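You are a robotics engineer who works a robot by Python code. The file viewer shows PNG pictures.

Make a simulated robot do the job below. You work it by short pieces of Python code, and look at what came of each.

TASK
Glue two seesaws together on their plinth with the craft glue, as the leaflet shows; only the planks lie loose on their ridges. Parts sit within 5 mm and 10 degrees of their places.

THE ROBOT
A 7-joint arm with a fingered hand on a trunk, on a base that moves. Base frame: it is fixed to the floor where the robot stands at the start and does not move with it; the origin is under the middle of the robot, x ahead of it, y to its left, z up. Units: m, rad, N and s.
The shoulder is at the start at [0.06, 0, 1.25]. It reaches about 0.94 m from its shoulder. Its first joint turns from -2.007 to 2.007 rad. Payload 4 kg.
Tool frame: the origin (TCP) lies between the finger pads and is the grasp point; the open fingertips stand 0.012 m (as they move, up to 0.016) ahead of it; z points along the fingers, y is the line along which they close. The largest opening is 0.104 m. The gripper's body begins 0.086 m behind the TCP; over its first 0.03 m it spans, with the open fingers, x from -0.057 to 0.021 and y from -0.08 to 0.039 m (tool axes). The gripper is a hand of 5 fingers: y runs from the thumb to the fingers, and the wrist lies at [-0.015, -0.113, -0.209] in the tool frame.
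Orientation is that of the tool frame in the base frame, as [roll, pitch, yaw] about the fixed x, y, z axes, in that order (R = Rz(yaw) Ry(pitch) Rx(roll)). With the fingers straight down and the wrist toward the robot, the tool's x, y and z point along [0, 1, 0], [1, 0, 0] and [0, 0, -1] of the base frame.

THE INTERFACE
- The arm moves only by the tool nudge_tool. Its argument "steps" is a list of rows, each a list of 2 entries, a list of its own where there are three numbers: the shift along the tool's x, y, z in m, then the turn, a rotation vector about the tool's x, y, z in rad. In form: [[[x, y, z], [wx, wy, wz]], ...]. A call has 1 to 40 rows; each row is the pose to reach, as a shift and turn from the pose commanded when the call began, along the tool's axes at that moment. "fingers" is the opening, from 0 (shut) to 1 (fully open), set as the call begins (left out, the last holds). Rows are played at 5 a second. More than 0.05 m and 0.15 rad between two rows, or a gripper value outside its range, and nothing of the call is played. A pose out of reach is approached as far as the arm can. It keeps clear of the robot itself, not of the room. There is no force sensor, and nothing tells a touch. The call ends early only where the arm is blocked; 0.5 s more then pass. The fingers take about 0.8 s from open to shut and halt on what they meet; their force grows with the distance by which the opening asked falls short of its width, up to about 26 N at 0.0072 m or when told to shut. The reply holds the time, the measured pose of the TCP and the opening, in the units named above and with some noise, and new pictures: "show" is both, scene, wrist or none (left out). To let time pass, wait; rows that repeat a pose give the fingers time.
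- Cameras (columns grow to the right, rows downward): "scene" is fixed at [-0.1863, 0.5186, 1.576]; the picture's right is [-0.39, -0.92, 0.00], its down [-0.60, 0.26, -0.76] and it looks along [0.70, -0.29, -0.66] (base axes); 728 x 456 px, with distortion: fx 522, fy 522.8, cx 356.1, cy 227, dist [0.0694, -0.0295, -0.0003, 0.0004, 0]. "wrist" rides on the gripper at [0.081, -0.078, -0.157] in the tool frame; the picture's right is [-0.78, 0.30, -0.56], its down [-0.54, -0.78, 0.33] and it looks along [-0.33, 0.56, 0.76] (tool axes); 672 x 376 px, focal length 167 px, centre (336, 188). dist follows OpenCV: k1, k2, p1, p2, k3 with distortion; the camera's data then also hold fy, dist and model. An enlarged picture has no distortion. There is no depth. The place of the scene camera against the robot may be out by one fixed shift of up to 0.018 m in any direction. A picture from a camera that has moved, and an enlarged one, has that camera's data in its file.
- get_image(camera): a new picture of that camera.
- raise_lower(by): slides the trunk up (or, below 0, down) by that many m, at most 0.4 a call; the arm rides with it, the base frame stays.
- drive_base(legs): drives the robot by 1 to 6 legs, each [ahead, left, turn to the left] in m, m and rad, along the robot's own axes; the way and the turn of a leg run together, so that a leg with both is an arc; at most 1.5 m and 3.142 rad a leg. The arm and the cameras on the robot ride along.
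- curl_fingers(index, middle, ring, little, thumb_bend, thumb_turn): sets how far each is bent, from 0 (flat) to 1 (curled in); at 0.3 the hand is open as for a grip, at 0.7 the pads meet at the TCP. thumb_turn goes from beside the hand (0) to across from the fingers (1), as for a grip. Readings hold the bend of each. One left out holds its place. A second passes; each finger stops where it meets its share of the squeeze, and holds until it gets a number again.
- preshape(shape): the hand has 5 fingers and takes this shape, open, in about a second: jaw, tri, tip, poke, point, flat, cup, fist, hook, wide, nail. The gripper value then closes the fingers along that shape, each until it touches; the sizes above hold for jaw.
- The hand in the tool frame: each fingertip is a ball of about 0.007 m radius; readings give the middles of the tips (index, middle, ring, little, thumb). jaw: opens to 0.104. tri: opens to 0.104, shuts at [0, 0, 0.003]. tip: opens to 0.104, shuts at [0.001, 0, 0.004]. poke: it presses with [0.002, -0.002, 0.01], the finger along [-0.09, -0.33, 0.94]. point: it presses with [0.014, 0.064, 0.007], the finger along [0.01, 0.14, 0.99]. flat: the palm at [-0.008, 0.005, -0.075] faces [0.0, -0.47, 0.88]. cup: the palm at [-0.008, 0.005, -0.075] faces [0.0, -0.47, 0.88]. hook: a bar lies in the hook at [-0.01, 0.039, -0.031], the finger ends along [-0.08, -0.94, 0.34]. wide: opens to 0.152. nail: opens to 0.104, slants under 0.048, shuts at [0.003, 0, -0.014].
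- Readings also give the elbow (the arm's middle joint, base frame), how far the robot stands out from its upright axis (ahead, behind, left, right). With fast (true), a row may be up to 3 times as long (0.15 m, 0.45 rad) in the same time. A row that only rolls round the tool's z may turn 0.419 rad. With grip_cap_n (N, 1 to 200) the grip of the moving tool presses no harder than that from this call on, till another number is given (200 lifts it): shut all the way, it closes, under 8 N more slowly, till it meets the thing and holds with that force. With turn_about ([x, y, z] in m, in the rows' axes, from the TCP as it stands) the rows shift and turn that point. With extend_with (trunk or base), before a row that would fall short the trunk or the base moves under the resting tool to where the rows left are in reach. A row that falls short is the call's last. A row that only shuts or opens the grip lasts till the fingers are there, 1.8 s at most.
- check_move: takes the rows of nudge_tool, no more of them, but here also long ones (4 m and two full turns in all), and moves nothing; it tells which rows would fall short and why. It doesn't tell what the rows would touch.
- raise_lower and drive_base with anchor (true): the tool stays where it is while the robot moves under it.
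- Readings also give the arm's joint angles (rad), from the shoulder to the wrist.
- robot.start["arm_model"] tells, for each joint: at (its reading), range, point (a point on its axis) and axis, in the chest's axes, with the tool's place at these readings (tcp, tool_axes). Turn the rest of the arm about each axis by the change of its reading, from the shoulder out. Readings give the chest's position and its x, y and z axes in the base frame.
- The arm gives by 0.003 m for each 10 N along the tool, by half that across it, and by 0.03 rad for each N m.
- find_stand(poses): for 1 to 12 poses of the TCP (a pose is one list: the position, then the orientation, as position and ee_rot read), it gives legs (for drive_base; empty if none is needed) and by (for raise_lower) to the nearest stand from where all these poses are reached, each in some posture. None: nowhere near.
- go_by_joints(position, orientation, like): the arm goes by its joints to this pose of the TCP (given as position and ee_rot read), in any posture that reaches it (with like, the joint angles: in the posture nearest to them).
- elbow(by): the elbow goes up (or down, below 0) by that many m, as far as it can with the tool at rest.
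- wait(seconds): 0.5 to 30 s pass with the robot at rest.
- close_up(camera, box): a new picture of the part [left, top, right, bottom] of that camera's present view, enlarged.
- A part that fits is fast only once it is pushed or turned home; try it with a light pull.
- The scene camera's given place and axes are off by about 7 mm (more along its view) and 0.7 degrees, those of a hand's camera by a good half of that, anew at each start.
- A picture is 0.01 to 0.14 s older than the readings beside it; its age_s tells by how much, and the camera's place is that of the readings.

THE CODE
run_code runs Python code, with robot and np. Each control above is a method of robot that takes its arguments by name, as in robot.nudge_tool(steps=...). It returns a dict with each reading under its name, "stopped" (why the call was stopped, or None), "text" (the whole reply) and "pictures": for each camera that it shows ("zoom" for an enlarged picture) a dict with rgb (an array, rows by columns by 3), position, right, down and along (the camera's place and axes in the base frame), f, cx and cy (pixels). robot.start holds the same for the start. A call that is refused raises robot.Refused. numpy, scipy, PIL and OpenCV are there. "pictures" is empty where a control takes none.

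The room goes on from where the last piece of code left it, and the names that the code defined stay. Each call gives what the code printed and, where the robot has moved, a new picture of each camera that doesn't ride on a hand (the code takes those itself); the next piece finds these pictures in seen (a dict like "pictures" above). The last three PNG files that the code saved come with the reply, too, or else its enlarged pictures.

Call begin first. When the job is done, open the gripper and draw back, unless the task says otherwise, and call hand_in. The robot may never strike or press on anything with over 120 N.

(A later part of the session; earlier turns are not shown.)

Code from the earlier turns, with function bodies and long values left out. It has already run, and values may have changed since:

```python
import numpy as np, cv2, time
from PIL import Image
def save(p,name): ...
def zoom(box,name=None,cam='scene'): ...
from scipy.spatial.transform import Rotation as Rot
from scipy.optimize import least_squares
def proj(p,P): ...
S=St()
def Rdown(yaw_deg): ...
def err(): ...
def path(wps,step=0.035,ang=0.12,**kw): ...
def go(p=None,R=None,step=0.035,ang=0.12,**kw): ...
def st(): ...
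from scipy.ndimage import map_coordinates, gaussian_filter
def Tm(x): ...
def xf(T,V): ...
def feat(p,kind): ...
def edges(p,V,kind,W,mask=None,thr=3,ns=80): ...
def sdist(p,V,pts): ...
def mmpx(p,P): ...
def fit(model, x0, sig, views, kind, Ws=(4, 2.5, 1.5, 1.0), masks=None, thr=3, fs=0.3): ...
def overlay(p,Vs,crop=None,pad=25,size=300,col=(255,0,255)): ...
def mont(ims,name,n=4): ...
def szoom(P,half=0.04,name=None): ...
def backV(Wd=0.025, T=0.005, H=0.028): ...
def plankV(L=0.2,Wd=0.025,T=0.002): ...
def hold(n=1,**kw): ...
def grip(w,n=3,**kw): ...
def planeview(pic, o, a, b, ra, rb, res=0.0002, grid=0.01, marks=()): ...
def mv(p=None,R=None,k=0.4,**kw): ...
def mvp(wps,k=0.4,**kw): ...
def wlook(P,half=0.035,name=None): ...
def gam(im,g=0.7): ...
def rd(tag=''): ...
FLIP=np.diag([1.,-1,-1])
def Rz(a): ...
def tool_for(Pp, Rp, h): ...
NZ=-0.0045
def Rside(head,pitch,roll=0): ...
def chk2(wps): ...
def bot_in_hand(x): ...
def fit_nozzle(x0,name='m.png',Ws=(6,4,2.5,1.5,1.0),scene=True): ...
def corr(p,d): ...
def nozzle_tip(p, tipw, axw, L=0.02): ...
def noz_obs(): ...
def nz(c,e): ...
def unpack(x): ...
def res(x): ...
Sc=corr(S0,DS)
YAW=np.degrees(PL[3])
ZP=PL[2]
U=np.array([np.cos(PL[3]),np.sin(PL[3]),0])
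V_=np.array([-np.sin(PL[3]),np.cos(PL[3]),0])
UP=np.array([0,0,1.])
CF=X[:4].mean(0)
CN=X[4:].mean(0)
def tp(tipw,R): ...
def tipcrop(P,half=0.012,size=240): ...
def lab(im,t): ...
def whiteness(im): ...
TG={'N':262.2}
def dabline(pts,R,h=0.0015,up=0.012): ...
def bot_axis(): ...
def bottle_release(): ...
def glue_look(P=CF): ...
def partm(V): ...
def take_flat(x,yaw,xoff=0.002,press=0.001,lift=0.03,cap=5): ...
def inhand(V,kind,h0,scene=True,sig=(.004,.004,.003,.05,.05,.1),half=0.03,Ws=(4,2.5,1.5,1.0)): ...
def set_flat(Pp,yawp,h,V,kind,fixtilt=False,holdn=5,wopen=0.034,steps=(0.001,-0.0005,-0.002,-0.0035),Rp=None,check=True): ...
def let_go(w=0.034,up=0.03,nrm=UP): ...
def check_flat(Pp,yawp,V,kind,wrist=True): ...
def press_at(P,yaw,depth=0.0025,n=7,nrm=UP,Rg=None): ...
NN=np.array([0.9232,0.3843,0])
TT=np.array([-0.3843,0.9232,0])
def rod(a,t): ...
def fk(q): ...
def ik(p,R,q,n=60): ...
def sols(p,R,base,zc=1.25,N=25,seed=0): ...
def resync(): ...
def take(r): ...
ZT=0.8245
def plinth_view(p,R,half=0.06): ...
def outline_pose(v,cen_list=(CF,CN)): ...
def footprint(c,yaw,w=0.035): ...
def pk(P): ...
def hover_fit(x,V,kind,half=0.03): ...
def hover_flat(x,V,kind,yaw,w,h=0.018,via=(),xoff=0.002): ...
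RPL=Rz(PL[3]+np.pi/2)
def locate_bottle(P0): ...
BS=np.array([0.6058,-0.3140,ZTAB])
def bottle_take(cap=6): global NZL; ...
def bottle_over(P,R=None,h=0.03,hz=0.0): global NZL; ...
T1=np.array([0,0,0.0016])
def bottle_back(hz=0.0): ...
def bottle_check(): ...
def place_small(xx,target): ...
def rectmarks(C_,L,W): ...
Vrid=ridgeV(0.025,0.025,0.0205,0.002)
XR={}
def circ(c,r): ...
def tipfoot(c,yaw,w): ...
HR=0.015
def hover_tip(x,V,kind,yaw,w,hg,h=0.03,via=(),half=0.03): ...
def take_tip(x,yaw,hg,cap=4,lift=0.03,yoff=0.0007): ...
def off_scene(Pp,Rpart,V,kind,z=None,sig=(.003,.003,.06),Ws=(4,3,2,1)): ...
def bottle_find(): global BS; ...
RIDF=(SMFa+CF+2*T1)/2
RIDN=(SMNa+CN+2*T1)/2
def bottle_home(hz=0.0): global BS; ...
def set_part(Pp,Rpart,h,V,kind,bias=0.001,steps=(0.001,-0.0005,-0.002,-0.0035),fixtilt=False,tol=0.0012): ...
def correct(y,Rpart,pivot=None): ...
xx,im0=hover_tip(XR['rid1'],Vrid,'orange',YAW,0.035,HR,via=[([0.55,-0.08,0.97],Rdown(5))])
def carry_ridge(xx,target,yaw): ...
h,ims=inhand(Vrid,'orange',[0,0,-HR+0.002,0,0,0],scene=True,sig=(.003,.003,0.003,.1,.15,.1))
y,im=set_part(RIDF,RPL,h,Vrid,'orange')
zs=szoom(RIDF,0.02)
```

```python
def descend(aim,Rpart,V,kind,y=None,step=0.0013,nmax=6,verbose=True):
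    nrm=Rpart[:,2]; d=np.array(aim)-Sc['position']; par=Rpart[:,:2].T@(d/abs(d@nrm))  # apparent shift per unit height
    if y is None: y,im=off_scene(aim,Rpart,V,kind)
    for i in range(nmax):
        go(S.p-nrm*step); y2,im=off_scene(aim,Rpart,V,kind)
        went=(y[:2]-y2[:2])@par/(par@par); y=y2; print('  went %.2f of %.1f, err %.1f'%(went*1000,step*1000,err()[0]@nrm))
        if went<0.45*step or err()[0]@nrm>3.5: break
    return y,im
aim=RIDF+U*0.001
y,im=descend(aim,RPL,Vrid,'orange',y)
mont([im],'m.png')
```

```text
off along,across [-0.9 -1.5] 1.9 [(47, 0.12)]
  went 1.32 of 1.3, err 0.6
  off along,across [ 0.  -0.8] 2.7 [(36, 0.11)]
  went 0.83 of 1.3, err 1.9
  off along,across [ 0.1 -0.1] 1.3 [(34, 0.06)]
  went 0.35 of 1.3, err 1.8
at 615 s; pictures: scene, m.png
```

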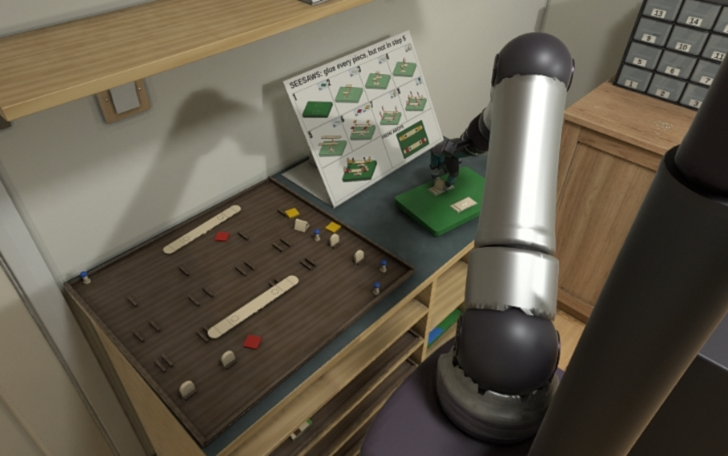

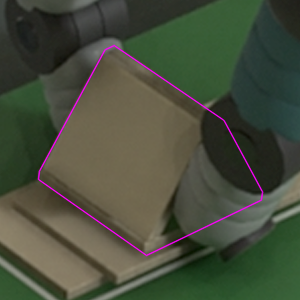

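```python
hold(6); go(S.p+UP*0.001); grip(0.038,2); mv(S.p+[0,0,0.045],step=0.012)
yF,imF=off_scene(RIDF,RPL,Vrid,'orange')
x=XR['rid2']; y2=np.degrees(x[5])+90
xx,im0=hover_tip(x,Vrid,'wood',y2,0.034,HR,via=[(S.p+[0,0,0.02],S.R),([0.62,0.1,0.93],Rdown(25))])
z0=take_tip(xx,np.degrees(xx[5])+90,HR,lift=0.03)
mvp([([S.p[0],S.p[1],0.915],S.R),([0.58,0.05,0.92],Rdown(YAW)),(RIDN+[0,0,0.07],Rdown(YAW)),(RIDN+[0,0,0.025],Rdown(YAW),0.02)],step=0.045,ang=0.14); mv()
h,ims=inhand(Vrid,'orange',[-0.001,-0.001,-0.014,0,0,0],scene=True,sig=(.003,.003,0.0015,.04,.06,.06))
mont([imF,im0]+ims,'m.png')
```

```text
off along,across [-0.  -1.3] 1.8 [(38, 0.09)]
fit [0.6625 0.2518 0.8245] -46.5 [(76, 0.11)] moved [1.3 0.8]
down t 624.3 cmdz 0.8395 err [-2.3  2.5  0.4] [-0.1 -0.   0.2] w 0.0365 idx [ 0.  23.9  3.2] th [  0.2 -25.    3.3]
shut t 626.3 cmdz 0.8395 err [-2.4  2.3  0.3] [-0.1 -0.   0.2] w 0.0206 idx [ 0.  15.4  3.5] th [  0.2 -17.6   1.8]
up t 627.6 cmdz 0.8695 err [-2.1 -0.   0.2] [-0.1 -0.   0.2] w 0.0206 idx [ 0.  15.4  3.5] th [  0.2 -17.6   1.8]
in hand [ -0.8   1.4 -12.4] [-0.5 -0.  -0.3] [(23, 0.12), (55, 0.05)]
at 631 s; pictures: scene, m.png
```

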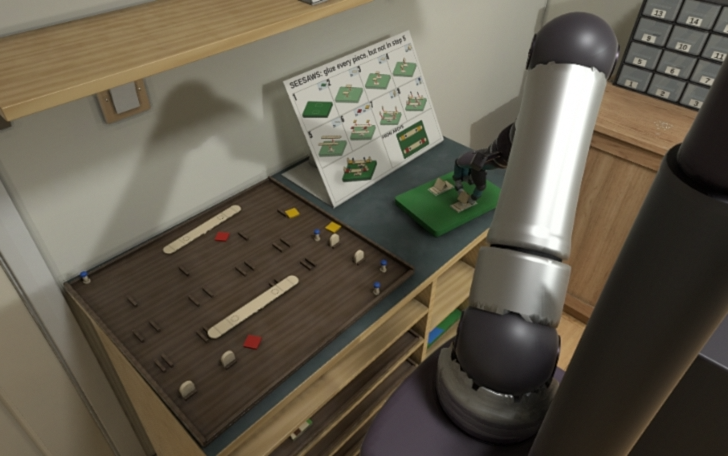

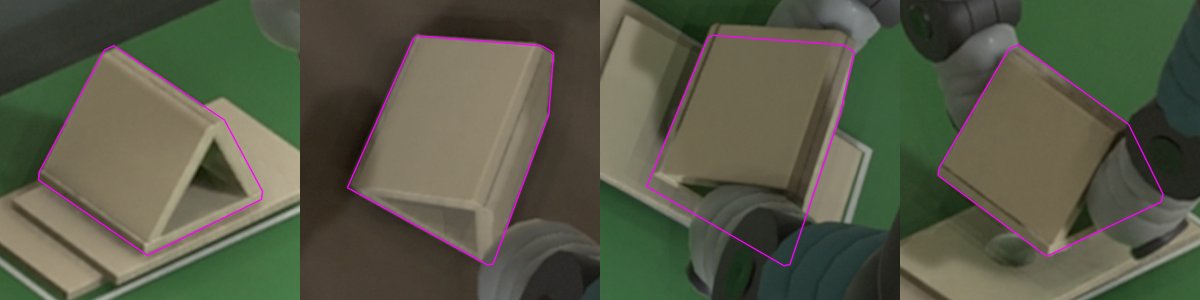

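```python
h=np.array([-0.0015,-0.0002,-0.014,0,0,0])
pt,Rt=tool_for(RIDN,RPL,h); aim=RIDN+U*0.0003; pt=pt+U*0.0003
mv(pt+UP*0.004,Rt,step=0.008,k=0.25); go(pt+UP*0.001)
y,im=descend(aim,RPL,Vrid,'orange'); TG['N4set']=S.r['clock']
mont([im],'m.png')
```

```text
off along,across [-0.8 -0.7] 0.2 [(43, 0.08)]
  off along,across [-0.9 -0.5] 0.3 [(41, 0.1)]
  went 0.07 of 1.3, err -0.4
at 634 s; pictures: scene, m.png
```

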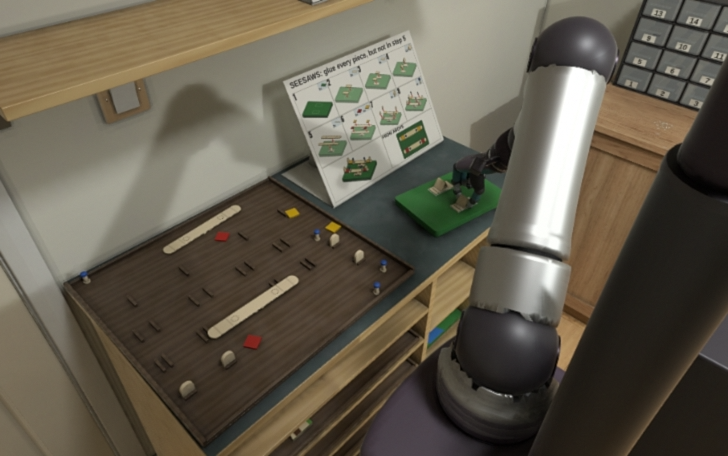

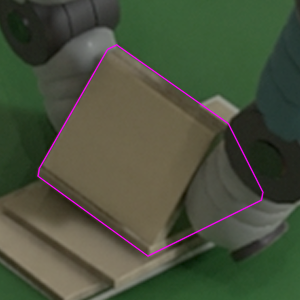

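```python
y,im=descend(aim,RPL,Vrid,'orange',y)
hold(6); rd(); go(S.p+UP*0.001); grip(0.038,2); mv(S.p+[0,0,0.05],step=0.012)
yN,imN=off_scene(RIDN,RPL,Vrid,'orange')
vA=plinth_view([0.61,-0.19,0.94],Rdown(5),0.055)
vB=plinth_view([0.60,-0.17,0.95],Rdown(-75),0.055)
ims=[]
for C_ in (CF,CN):
    for v in (vA,vB):
        y,im=off_scene(C_+2*T1,RPL,Vrid,'orange',v); ims.append(im)
mont(ims+[imN],'m.png',5); Image.fromarray(gam(vB['rgb'])).save('a.png'); print(TG)
```

```text
off along,across [-0.   0.2] 1.3 [(33, 0.05)]
  went 0.81 of 1.3, err 0.4
  off along,across [0.7 0.2] 0.8 [(34, 0.06)]
  went 0.41 of 1.3, err 0.3
 t 636.2 cmdz 0.8561 err [-1.  -0.8  0.1] [0.  0.1 0.5] w 0.0199 idx [-0.1 15.1  3.7] th [  0.4 -16.    1.9]
  off along,across [ 0.5 -0.3] 1.5 [(37, 0.1)]
  off along,across [1.2 1.5] -0.0 [(26, 0.06)]
  off along,across [1.6 0.3] -0.1 [(42, 0.05)]
  off along,across [-0.3  2. ] 1.7 [(25, 0.09)]
  off along,across [2.8 2.3] -0.7 [(43, 0.21)]
{'N': 262.2, 'F': 272.3, 'N_set': 302.5, 'F_set': 339.0, 'N3': 459.9, 'F3': 463.9, 'N3set': 499.0, 'F3set': 518.5, 'N4': 580.0, 'F4': 583.8, 'F4set': 613.3, 'N4set': 633.6}
at 645 s; pictures: scene, m.png, a.png
```

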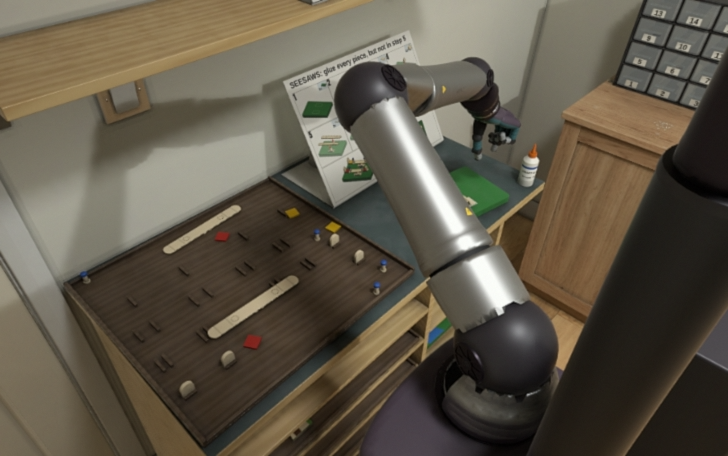

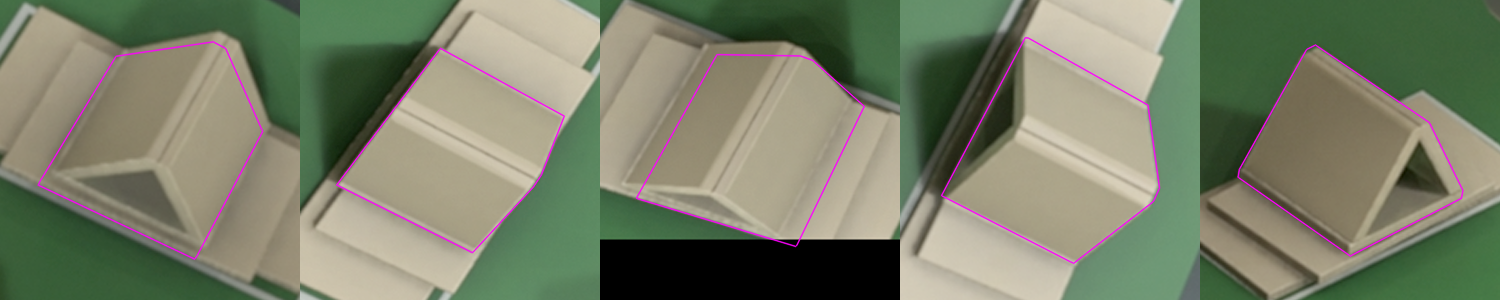

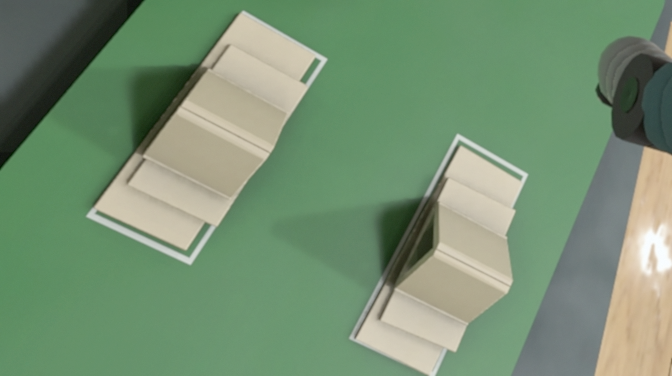

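```python
RF=CF+0.0007*U+0.0002*V_; RN=CN-0.0009*U+0.0017*V_; ZC=ZP+0.0032+0.0205
mv([0.58,-0.12,0.95],Rdown(0),step=0.045,ang=0.14); robot.preshape(shape='nail'); mv([RN[0],RN[1],0.90],Rdown(YAW),fingers=0.06)
press_at([RN[0],RN[1],ZC],YAW,depth=0.004,n=5)
press_at([RF[0],RF[1],ZC],YAW,depth=0.004,n=5)
mv(S.p+[0,0,0.05]); mv([0.5,0.12,0.95],Rdown(15),step=0.045); mv([0.50,0.32,0.90],Rdown(20),step=0.045,fingers=0.035/0.104); mv(); st()
Vpl=plankV(0.2,0.025,0.0016)
zw=wlook([0.478,0.408,0.83],0.085); 
mv([0.45,0.1,0.96],Rdown(0),step=0.045)
zs=szoom([0.478,0.408,0.83],0.06)
xP,q=fit(lambda x:[xf(Tm(x),plankV(x[6],0.025,0.0016))],[0.478,0.408,0.8305,0,0,np.radians(111),0.2],[.005,.005,.003,.05,.05,.05,.004],[zw,zs],'wood',Ws=(6,4,2,1)); print(xP[:3],np.degrees(xP[3:6]),xP[6],q)
T_=Tm(xP); top=T_[0]+T_[1][:,2]*0.0016
a=planeview(zs,top,-T_[1][:,0],T_[1][:,1],(-0.11,0.11),(-0.03,0.03),0.00015,grid=0.01)
b=planeview(zw,top,-T_[1][:,0],T_[1][:,1],(-0.11,0.11),(-0.03,0.03),0.00015,grid=0.01)
mont([a,b],'m.png',1)
```

```text
press t 652.9 cmdz 0.8570 err [ 1.9 -0.   1.5] [ 0.3 -0.1  0.3] w 0.0054 idx [  3.5   8.5 -15.3] th [  3.4  -9.4 -16.4]
press t 657.2 cmdz 0.8570 err [ 0.9 -1.6  1.4] [-0.1  0.  -0.4] w 0.0067 idx [  4.1   9.5 -14.1] th [  2.6 -11.  -15.2]
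t 663.5 p [0.498, 0.3198, 0.8977] w 0.0346 err mm [-0.7 -0.  -0.9] deg [-0.02  0.03 -0.02] 
  q [0.909, 0.59, 0.885, 2.173, 1.229, -0.328, -1.55] elbow [0.2494, 0.0955, 1.3721] trunk [-0.664, 0.326] base [0.024, 0.1715, 0.388]
[0.4753 0.4093 0.834 ] [  0.101   -0.6042 111.0702] 0.2009645201377864 [(77, 0.1), (76, 0.04)]
at 665 s; pictures: scene, m.png
```

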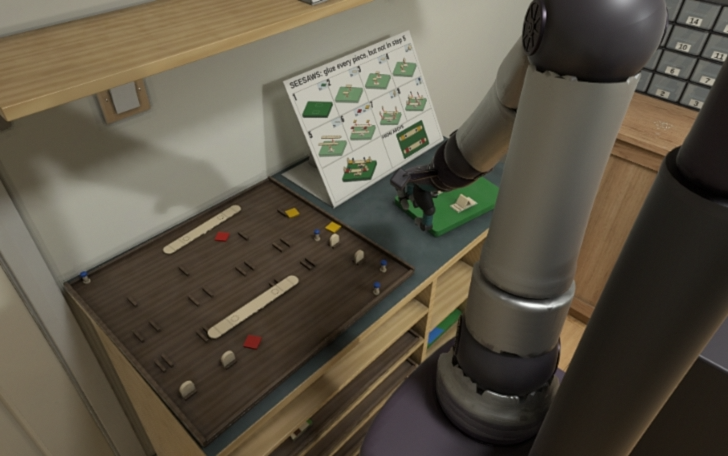

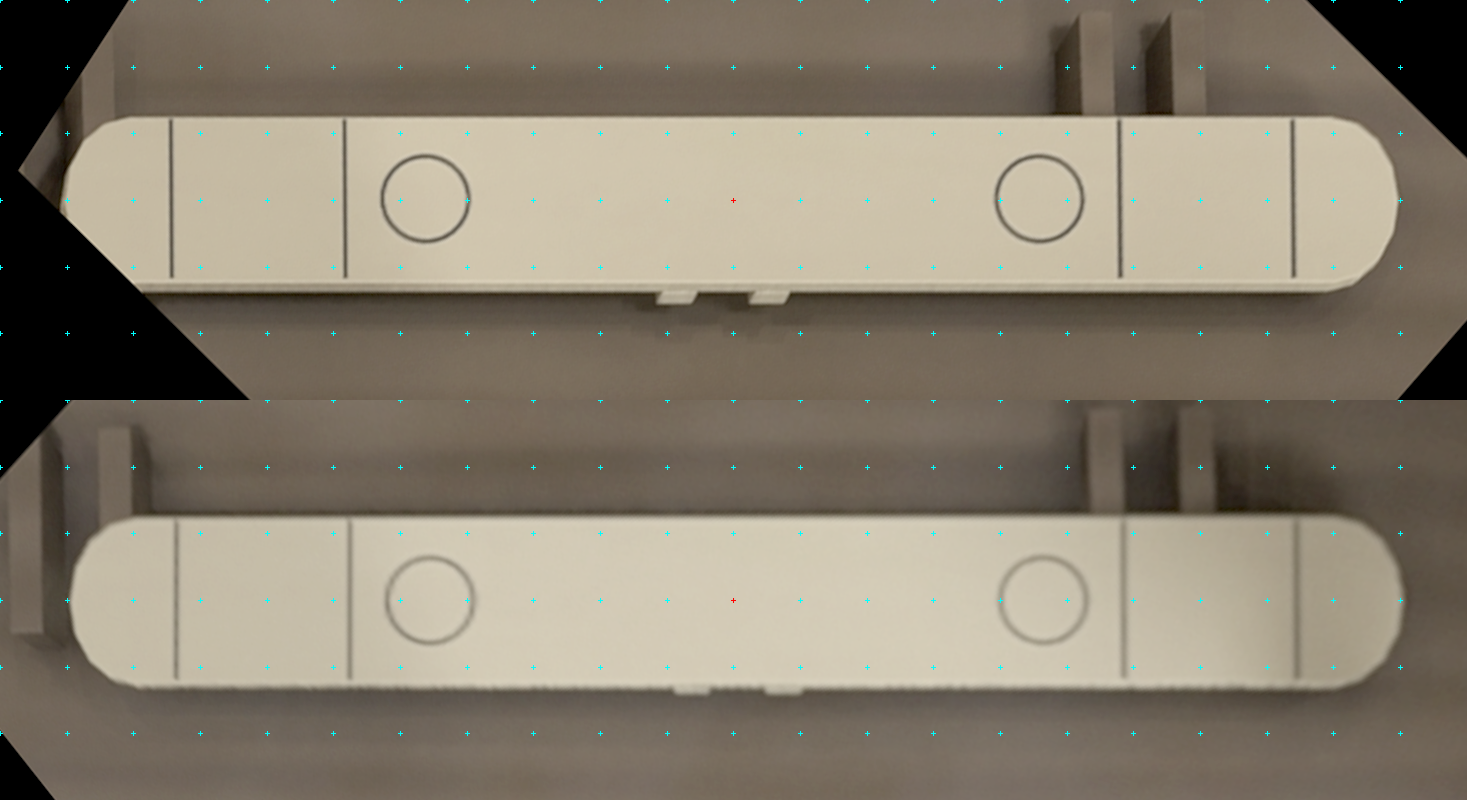

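```python
mv([0.45,0.0,1.0],Rdown(0),step=0.045)
l5=np.array(Image.open('l5.png'))
zl=zoom([392,118,436,162]); save(zl,'a.png')
```

```text
at 666 s; pictures: scene, a.png
```

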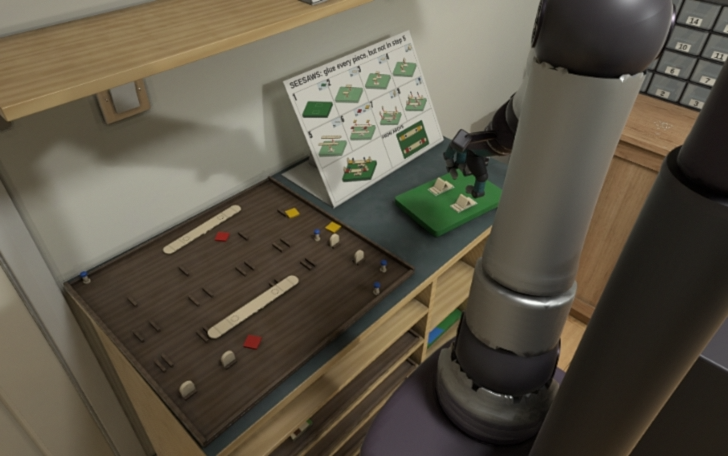

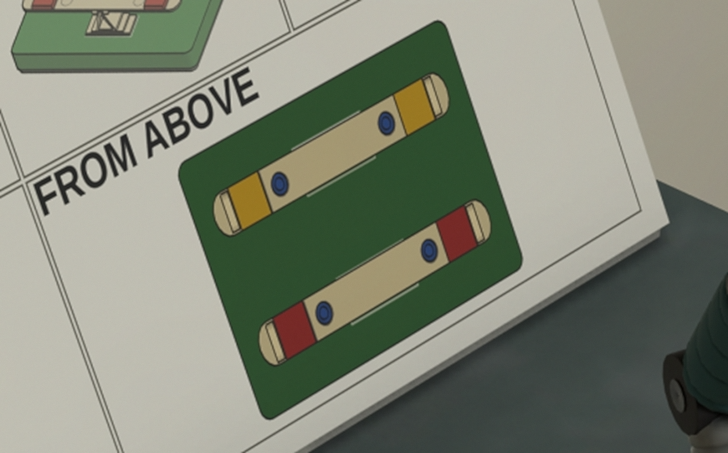

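```python
src=np.float32([(280,184),(387,123.5),(429.5,250.5),(324.5,313)]); dst=np.float32([(-46,-38),(46,-38),(46,38),(-46,38)])*6+np.float32([720,420])
H=cv2.getPerspectiveTransform(src,dst); im=gam(cv2.warpPerspective(zl['rgb'],H,(1440,840),flags=cv2.INTER_CUBIC))
for mm in (-100,-90,-84,-58,0,58,84,90,100):
    cv2.line(im,(720+mm*6,290),(720+mm*6,550),(0,255,255),1); cv2.putText(im,str(mm),(722+mm*6,420+(mm%20)*2),0,0.4,(255,255,255))
Image.fromarray(im[90:750]).save('a.png')
BK={'b1':[0.349,0.557],'b2':[0.376,0.485],'b3':[0.577,0.205],'b4':[0.511,0.178]}; XB={}; ims=[]
for n_,c in BK.items():
    zs=szoom([*c,ZT+0.014],0.02); m=lambda x:[xf(Tm(x),backV(*x[6:]))]
    x,q=fit(m,[*c,ZT,0,0,np.radians(22.6),0.025,0.005,0.028],[.005,.005,0,0,0,0.03,.002,.002,.004],[zs],'wood',Ws=(6,4,2,1)); XB[n_]=x; print(n_,x[:2],np.degrees(x[5]),x[6:]*1000,q); ims.append(overlay(zs,m(x),size=250))
PG={'p1':[0.674,0.687],'p2':[0.607,0.236],'p3':[0.465,0.146],'p4':[0.416,0.185]}
for n_,c in PG.items():
    zs=szoom([*c,ZT+0.014],0.02); P0_=np.array([*c,ZT]); d=Sc['position']-P0_; a=np.array([d[1],-d[0],0]); a/=np.linalg.norm(a)
    ims.append(planeview(zs,P0_,-a,np.array([0,0,-1.]),(-0.02,0.02),(-0.04,0.012),0.00016,grid=0.005))
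mont(ims,'m.png',4)
```

```text
b1 [0.3452 0.5568] 22.430777443281663 [21.9413  6.0436 30.1898] [(75, 0.03)]
b2 [0.3747 0.4846] 22.440478434660605 [22.0145  5.6457 30.677 ] [(72, 0.03)]
b3 [0.5776 0.2082] 22.752023893132378 [22.4212  5.4599 29.8789] [(66, 0.05)]
b4 [0.5166 0.1783] 22.320760055759063 [23.0235  5.1592 24.0462] [(76, 0.07)]
at 666 s; pictures: a.png, m.png
```

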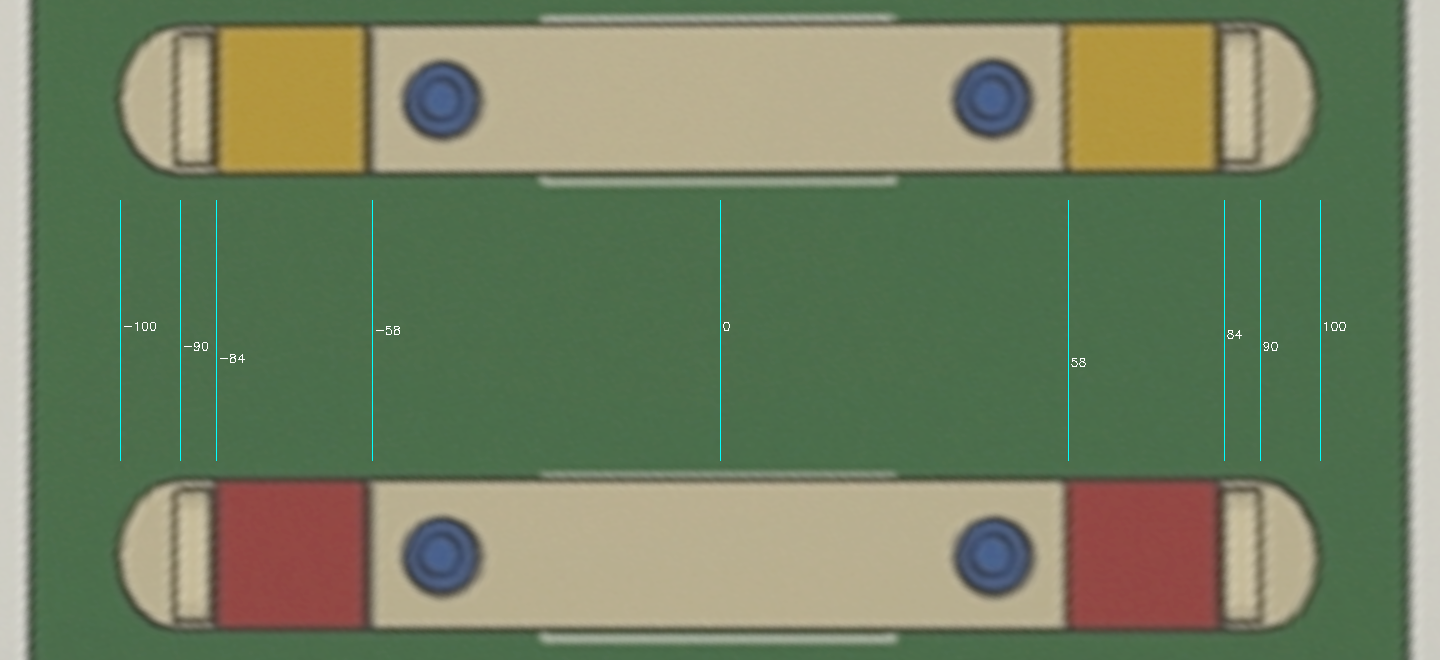

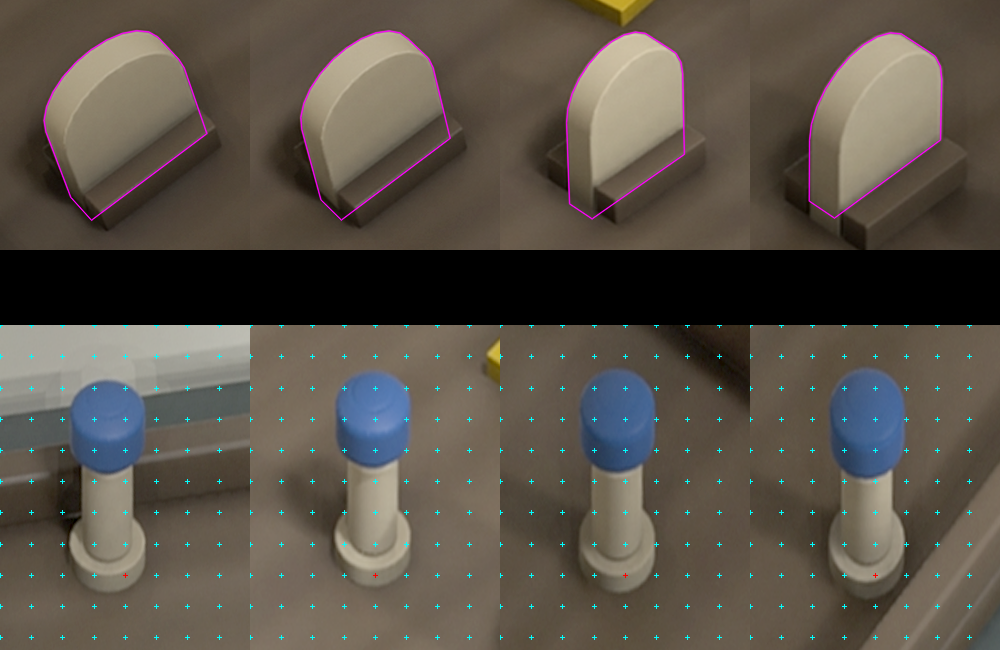

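```python
Vback=backV(0.022,0.006,0.030)
zs=szoom([0.535,0.275,ZT+0.004],0.01); 
a=planeview(zs,np.array([0.528,0.277,ZT]),-TT,-UP,(-0.03,0.03),(-0.035,0.012),0.0001,grid=0.005)
zs2=szoom([0.47,0.405,ZT+0.004],0.01); 
mont([a,gam(zs2['rgb'],0.55)],'m.png')
```

```text
at 666 s; pictures: m.png
```

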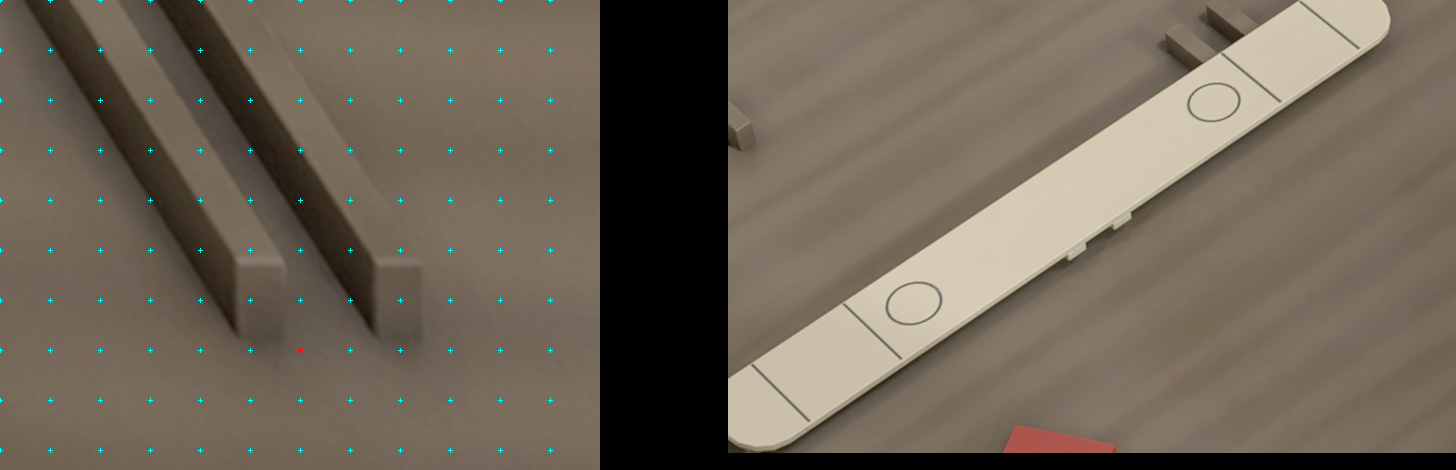

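```python
def ang(x): return np.degrees(x[5])
x=np.array([0.4765,0.408,ZT+0.008,0,0,np.radians(111.07)]); yP=ang(x)-90
robot.preshape(shape='nail')
Rg=Rdown(yP); tgt=x[:3]-Rg@np.array([-0.005,0,NZ])
mvp([([0.48,0.3,0.94],Rg),(tgt+[0,0,0.06],Rg),(tgt+[0,0,0.02],Rg,0.02)],step=0.045,ang=0.14,fingers=0.036/0.104); mv()
def plank_fit_wrist(x,half=0.075):
    zw=wlook(x[:3]+0.03*np.array([np.cos(x[5]),np.sin(x[5]),0]),half)
    xx,q=fit(partm(Vpl),x,[.005,.005,0,0,0,.04],[zw],'orange',Ws=(5,3,2,1),thr=2); print(xx[:3],ang(xx),q,((xx-x)[:2]*1000).round(1)); return xx,overlay(zw,partm(Vpl)(xx),size=600),zw
xx,im0,zw=plank_fit_wrist(x)
Rg=Rdown(ang(xx)-90); tgt=np.array([*xx[:2],ZT])-Rg@np.array([-0.005,0,NZ])
def touch(tgt,Rg,dzs=(0.003,0.0,-0.0015,-0.0025)):
    zs_=[]
    for dz in dzs:
        go(tgt+[0,0,dz],Rg,step=0.006); rd(dz); zs_.append(S.r['position'][2])
    return zs_
zz=touch(tgt,Rg); print(zz)
mont([im0,gam(wlook(xx[:3],0.025)['rgb'])],'m.png')
```

```text
[0.4753 0.4093 0.8325] 111.40026215952092 [(55, 0.18)] [-1.2  1.3]
0.003 t 671.9 cmdz 0.8230 err [-0.   1.  -0.6] [-0.2  0.1  0.1] w 0.0364 idx [  1.9  24.6 -13.7] th [  2.  -26.  -14.8]
0.0 t 673.4 cmdz 0.8200 err [ 1.   0.7 -0.6] [-0.1  0.  -0. ] w 0.0369 idx [  1.9  24.6 -13.7] th [  2.  -26.  -14.8]
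-0.0015 t 673.8 cmdz 0.8185 err [1.5 0.7 0.4] [-0.2  0.   0.1] w 0.0368 idx [  1.9  24.6 -13.7] th [  2.  -26.  -14.8]
-0.0025 t 674.5 cmdz 0.8175 err [1.7 0.9 1.5] [-0.3 -0.1  0.2] w 0.0359 idx [  2.2  23.7 -14. ] th [  2.  -26.  -14.8]
[0.8224, 0.8194, 0.8189, 0.819]
at 675 s; pictures: scene, m.png
```

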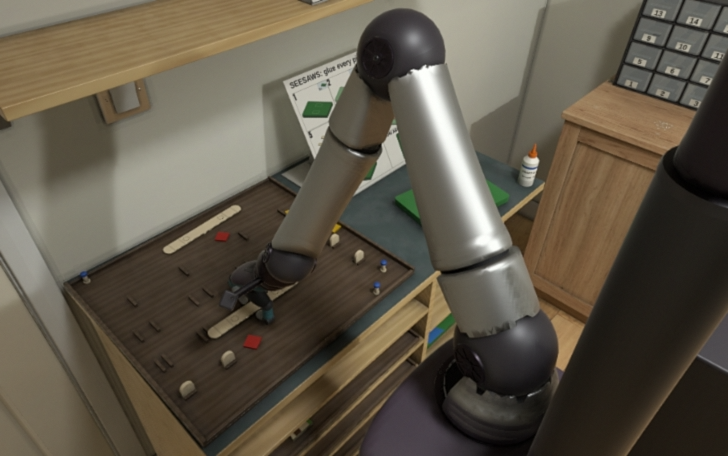

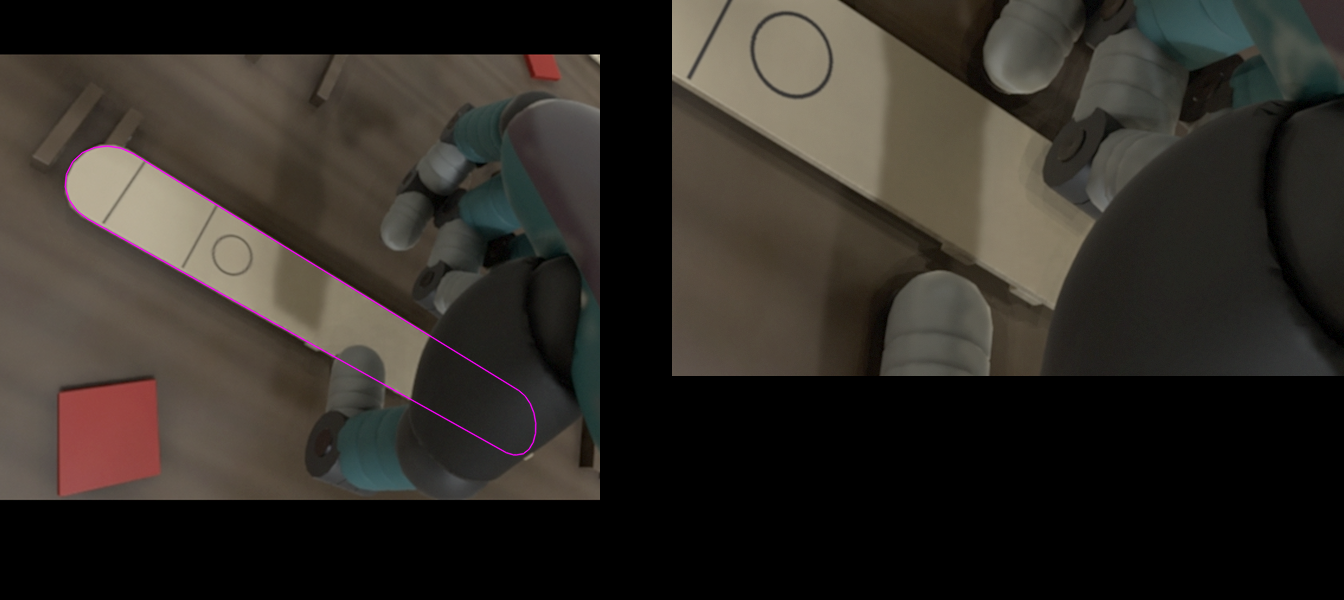

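```python
go([S.p[0],S.p[1],0.8257],step=0.004); hold(1)
hold(2,fingers=0.0,grip_cap_n=4); hold(2); rd('shut'); z1=wlook(xx[:3],0.025)
go(S.p+[0,0,0.015],step=0.004); rd('up'); z2=wlook(xx[:3]+[0,0,0.015],0.025)
zs=szoom(xx[:3]+[0,0,0.015],0.06)
mont([gam(z1['rgb']),gam(z2['rgb']),gam(zs['rgb'])],'m.png',2)
```

```text
shut t 678.0 cmdz 0.8257 err [ 0.4  0.2 -1.6] [-0.2  0.2  0. ] w 0.0191 idx [  3.1  14.6 -13.9] th [  2.6 -19.7 -13.7]
up t 679.6 cmdz 0.8407 err [ 0.2  0.1 -3. ] [-0.2  0.2  0. ] w 0.0183 idx [  2.7  16.1 -12.9] th [  2.2 -19.4 -13.6]
at 680 s; pictures: scene, m.png
```

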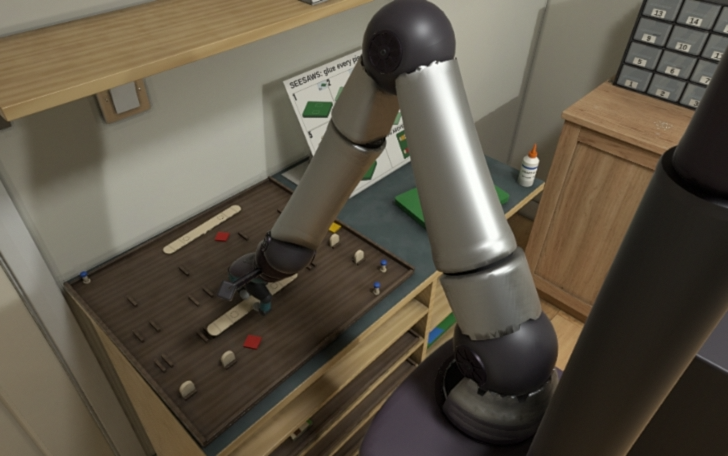

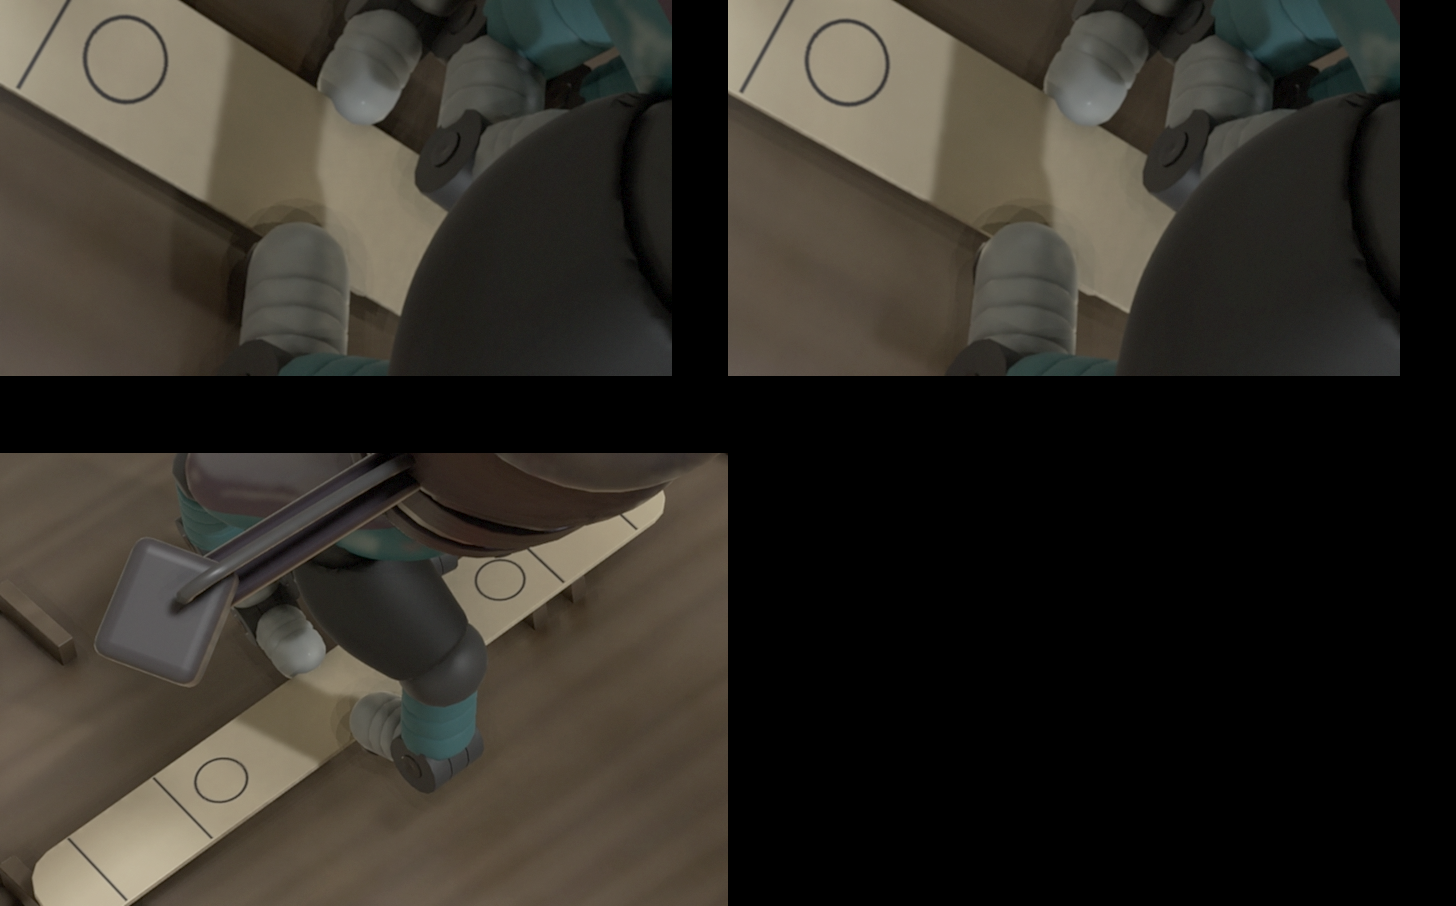

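```python
def mark_curves(which=(1,-1)):
    P=[];Tn=[]
    for s in which:
        for t in np.arange(20)*2*np.pi/20:
            P.append([s*0.046+0.0065*np.cos(t),0.0065*np.sin(t),0.0016]);Tn.append([-np.sin(t),np.cos(t),0])
        for xx_ in (0.058,0.084):
            for y in np.linspace(-0.01,0.01,7): P.append([s*xx_,y,0.0016]);Tn.append([0,1,0])
    return np.array(P),np.array(Tn,float)
MK=mark_curves()
def valleys(p,T,W,mk):
    g=feat(p,'wood'); P=xf(T,mk[0]); uv=proj(p,P); t=proj(p,P+0.0005*mk[1]@T[1].T)-uv; t/=np.linalg.norm(t,axis=1)[:,None]; n=np.stack([-t[:,1],t[:,0]],1)
    m=mmpx(p,P.mean(0)); Wp=max(2.5,W/m); k=max(2,int(round(0.8/m/0.25))); s=np.arange(-Wp-k*.25,Wp+k*.25+.01,.25); out=[]
    wd=feat(p,'orange')
    for i in range(len(P)):
        if not(4<uv[i,0]<g.shape[1]-5 and 4<uv[i,1]<g.shape[0]-5): continue
        Q=uv[i]+s[:,None]*n[i]; v=map_coordinates(g,[Q[:,1],Q[:,0]],order=1,mode='nearest')
        d=(np.minimum(v[:-2*k],v[2*k:])-v[k:-k])/(v[k:-k]+10); j=int(d.argmax())
        if d[j]>0.08:
            d2=(v[:-2*k]+v[2*k:])/2-v[k:-k]; lo,hi=max(0,j-3),min(len(d2),j+4); j=lo+int(d2[lo:hi].argmax())
            out.append((i,Q[j+k],n[i]))
    return out,m
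def fit_plank(Tof,x0,sig,views,Ws=(4,2.5,1.5,0.8),mk=None,sil=True,extra=()):
    mk=mk or MK; x0=np.array(x0,float);sig=np.array(sig,float);fr=sig>0;x=x0.copy()
    for W in Ws:
        T=Tof(x);E=[];G=[]
        for p in views:
            if len(mk[0]):
                o,m=valleys(p,T,min(W,3),mk)
                if len(o)>3: G.append((p,np.array([a[0] for a in o]),np.array([a[1] for a in o]),np.array([a[2] for a in o]),m))
            for V,kind in ([(Vpl,'orange')] if sil else [])+list(extra):
                Vw=xf(T,V); m=mmpx(p,Vw.mean(0)); pts=edges(p,Vw,kind,max(2.5,W/m),thr=2,ns=120 if V is Vpl else 40)
                if len(pts)>5: E.append((p,V,pts,m))
        def res(y):
            xx=x0.copy();xx[fr]=x0[fr]+y*sig[fr];T=Tof(xx)
            d=[sdist(p,xf(T,V),pts)*m*0.6 for p,V,pts,m in E]+[((proj(p,xf(T,mk[0][i]))-q)*n).sum(1)*m for p,i,q,n,m in G]
            d=np.concatenate(d)/(0.25*max(1,W/1.2)); return np.r_[np.sign(d)*np.sqrt(np.log1p(d*d))*0.5,y]
        so=least_squares(res,(x-x0)[fr]/sig[fr]); x[fr]=x0[fr]+so.x*sig[fr]
    T=Tof(x); q=[('e',len(pts),round(float(np.median(abs(sdist(p,xf(T,V),pts)))*m),2)) for p,V,pts,m in E]+[('m',len(i),round(float(np.median(abs(((proj(p,xf(T,mk[0][i]))-q_)*n).sum(1)))*m),2)) for p,i,q_,n,m in G]
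    return x,q
def plank_strip(p,T,res=0.00025,ra=(-0.11,0.11),rb=(-0.022,0.022)):
    im=planeview(p,T[0]+T[1][:,2]*0.0016,-T[1][:,0],T[1][:,1],ra,rb,res,grid=0)
    f=lambda a,b:(int(round((-a-ra[0])/res)),int(round((b-rb[0])/res)))
    for a in (-0.1,-0.084,-0.058,-0.046,0,0.046,0.058,0.084,0.1):
        for b in (-0.0125,0.0125)+((0,) if abs(a) in(0.046,0.1) else ()): cv2.drawMarker(im,f(a,b),(255,0,255),0,7)
    return im
def T_inhand(h): T=Tm(h); return S.p+S.R@FLIP@T[0],S.R@FLIP@T[1]
CRF=np.array([RF[0],RF[1],ZC]); CRN=np.array([RN[0],RN[1],ZC])
hP=np.array([-0.005,0.002,0.0062,0,0,0.0])
pt,Rt=tool_for(CRF,RPL,hP)
mvp([(S.p+[0,0,0.08],S.R),([0.55,0.1,0.925],Rdown(YAW)),(pt+[0,0,0.05],Rt),(pt+[0,0,0.012],Rt,0.015)],step=0.035,ang=0.1); mv(); st()
zw=wlook(CRF+0.035*V_,0.06); zs=szoom(CRF,0.06)
hP,q=fit_plank(T_inhand,hP,[.004,.004,.0015,.08,.08,.05],[zw,zs],Ws=(6,4,2.5,1.5,0.8)); print((hP[:3]*1000).round(1),np.degrees(hP[3:]).round(1),q)
mont([plank_strip(v,T_inhand(hP)) for v in (zw,zs)],'m.png',1)
```

```text
t 685.8 p [0.6442, -0.09, 0.8721] w 0.0176 err mm [-0.3 -0.1  0.3] deg [-0.03  0.03  0.06] 
  q [1.082, 0.922, 0.141, 1.314, 0.693, 0.557, -1.358] elbow [0.2932, 0.0138, 1.2938] trunk [-0.664, 0.326] base [0.024, 0.1715, 0.388]
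[-5.6  0.5  9.4] [-10.2   2.6   1.6] [('e', 63, 0.16), ('e', 84, 0.11), ('m', 37, 0.08), ('m', 42, 0.03)]
at 686 s; pictures: scene, m.png
```

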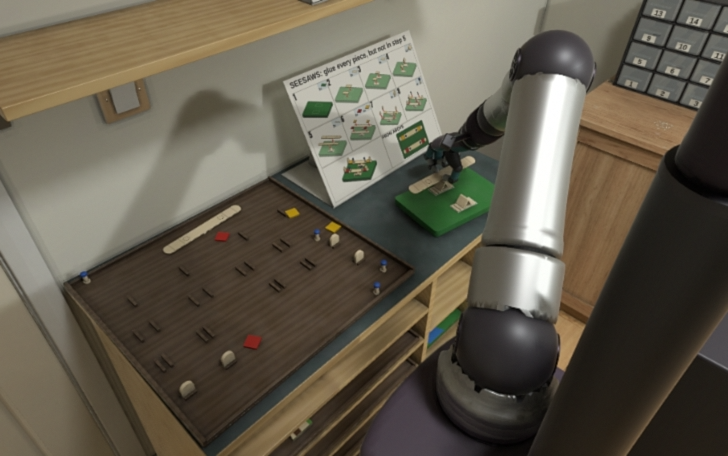

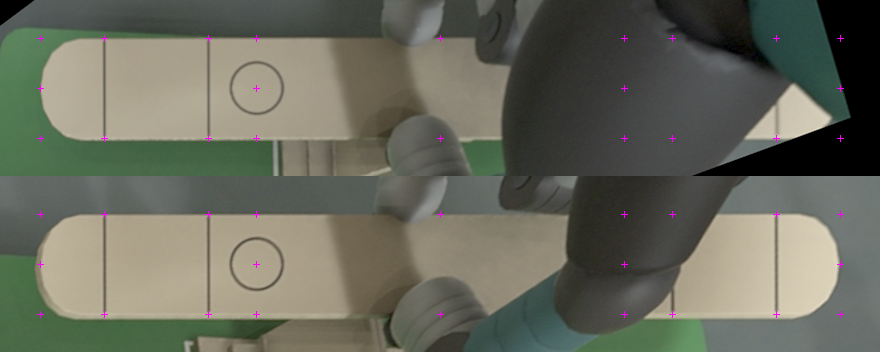

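```python
pt,Rt=tool_for(CRF,RPL,hP); mv(pt+[0,0,0.006],Rt,step=0.008,ang=0.06); mv()
def plank_world(hP):
    T=T_inhand(hP); return T
def show_off(T,C_): 
    d=RPL.T@(T[0]-C_); rv=Rot.from_matrix(RPL.T@T[1]).as_rotvec(); print('plank vs crest mm',(d*1000).round(1),'roll,tilt,yaw',np.degrees(rv).round(1))
zw=wlook(CRF+0.035*V_,0.06); zs=szoom(CRF,0.06)
hP,q=fit_plank(T_inhand,hP,[.003,.003,.0015,.06,.06,.05],[zw,zs],Ws=(3,2,1.5,0.8)); print((hP[:3]*1000).round(1),np.degrees(hP[3:]).round(1),q); show_off(T_inhand(hP),CRF)
z2=szoom(CRF,0.015)
mont([gam(zw['rgb']),gam(z2['rgb'])],'m.png',2)
```

```text
[-5.8  0.1  8.6] [-10.9   2.6   1.7] [('e', 59, 0.27), ('e', 88, 0.14), ('m', 36, 0.13), ('m', 51, 0.09)]
plank vs crest mm [0.  0.1 4.6] roll,tilt,yaw [-0.6  0.1 -0.2]
at 688 s; pictures: scene, m.png
```

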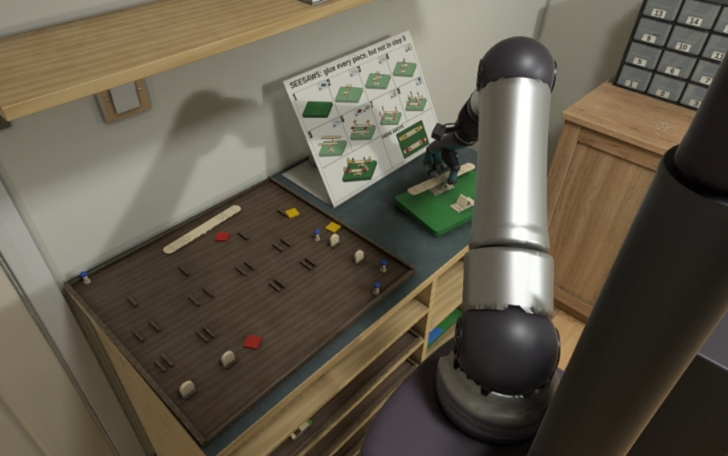

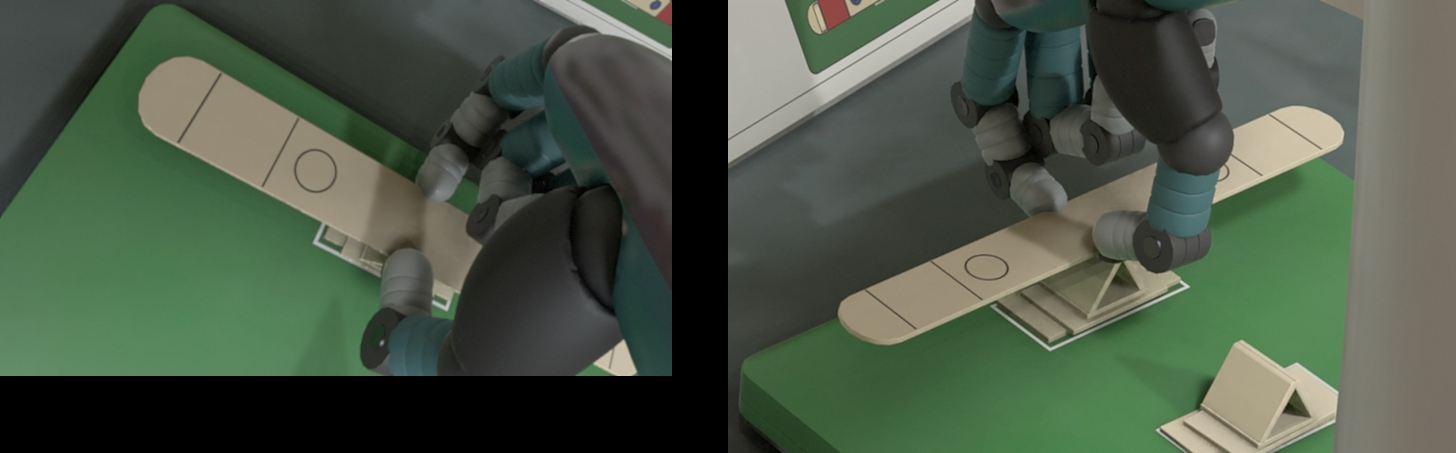

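```python
HC=0.0014   # half width of the crest
def T_on(C_):
    def f(x):  # along, across, yaw, tilt (+ = left end down), dz
        Rm=RPL@Rz(x[2])@Rot.from_rotvec([0,x[3],0]).as_matrix(); piv=C_+RPL@[HC*np.tanh(x[3]/0.01),x[1],x[4] if len(x)>4 else 0]
        return piv+Rm@[x[0]-HC*np.tanh(x[3]/0.01),0,0],Rm
    return f
def pshow(x,q=''): print('  plank along %.1f across %.1f yaw %.1f tilt %.1f'%(x[0]*1e3,x[1]*1e3,np.degrees(x[2]),np.degrees(x[3])),('dz %.1f'%(x[4]*1e3) if len(x)>4 else ''),q)
def plank_scene(C_,x0,sig=(.003,.003,.04,.06),Ws=(4,2.5,1.5,0.8),**kw):
    zs=szoom(C_,0.06); x,q=fit_plank(T_on(C_),x0,sig,[zs],Ws=Ws,**kw); pshow(x,q); return x,zs
pt,Rt=tool_for(CRF,RPL,hP)
go(pt+[0,0,0.002],Rt,step=0.003); xs,zs=plank_scene(CRF,[-0.002,-0.002,0,0]); rd()
for dz in (0.001,0,-0.001,-0.002):
    go(pt+[0,0,dz],Rt); hold(1); x2,zs=plank_scene(CRF,xs,Ws=(2.5,1.5,0.8)); rd(dz); moved=np.linalg.norm(x2[:2]-xs[:2]); xs=x2
    if moved<0.0005: break
Image.fromarray(gam(szoom(CRF,0.015)['rgb'])).save('a.png')
```

```text
plank along -2.6 across -2.5 yaw 0.1 tilt -0.1  [('e', 90, 0.13), ('m', 51, 0.07)]
 t 688.1 cmdz 0.8594 err [-0.2  0.6 -0.8] [ 0.2 -0.1  0.2] w 0.0176 idx [  2.7  16.1 -12.9] th [  3.3 -19.  -15.3]
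  plank along -0.8 across -1.5 yaw 0.5 tilt -0.4  [('e', 93, 0.14), ('m', 51, 0.07)]
0.001 t 689.1 cmdz 0.8584 err [ 1.   0.  -1.2] [ 0.2 -0.1  0.2] w 0.0195 idx [  2.9  15.9 -14.4] th [  2.5 -19.  -15. ]
  plank along -0.9 across -1.5 yaw 0.4 tilt -0.4  [('e', 92, 0.14), ('m', 51, 0.08)]
0 t 689.7 cmdz 0.8574 err [ 1.  -0.1 -0.1] [ 0.2 -0.1  0.2] w 0.0195 idx [  2.9  15.9 -14.4] th [  2.5 -19.  -15. ]
at 690 s; pictures: scene, a.png
```

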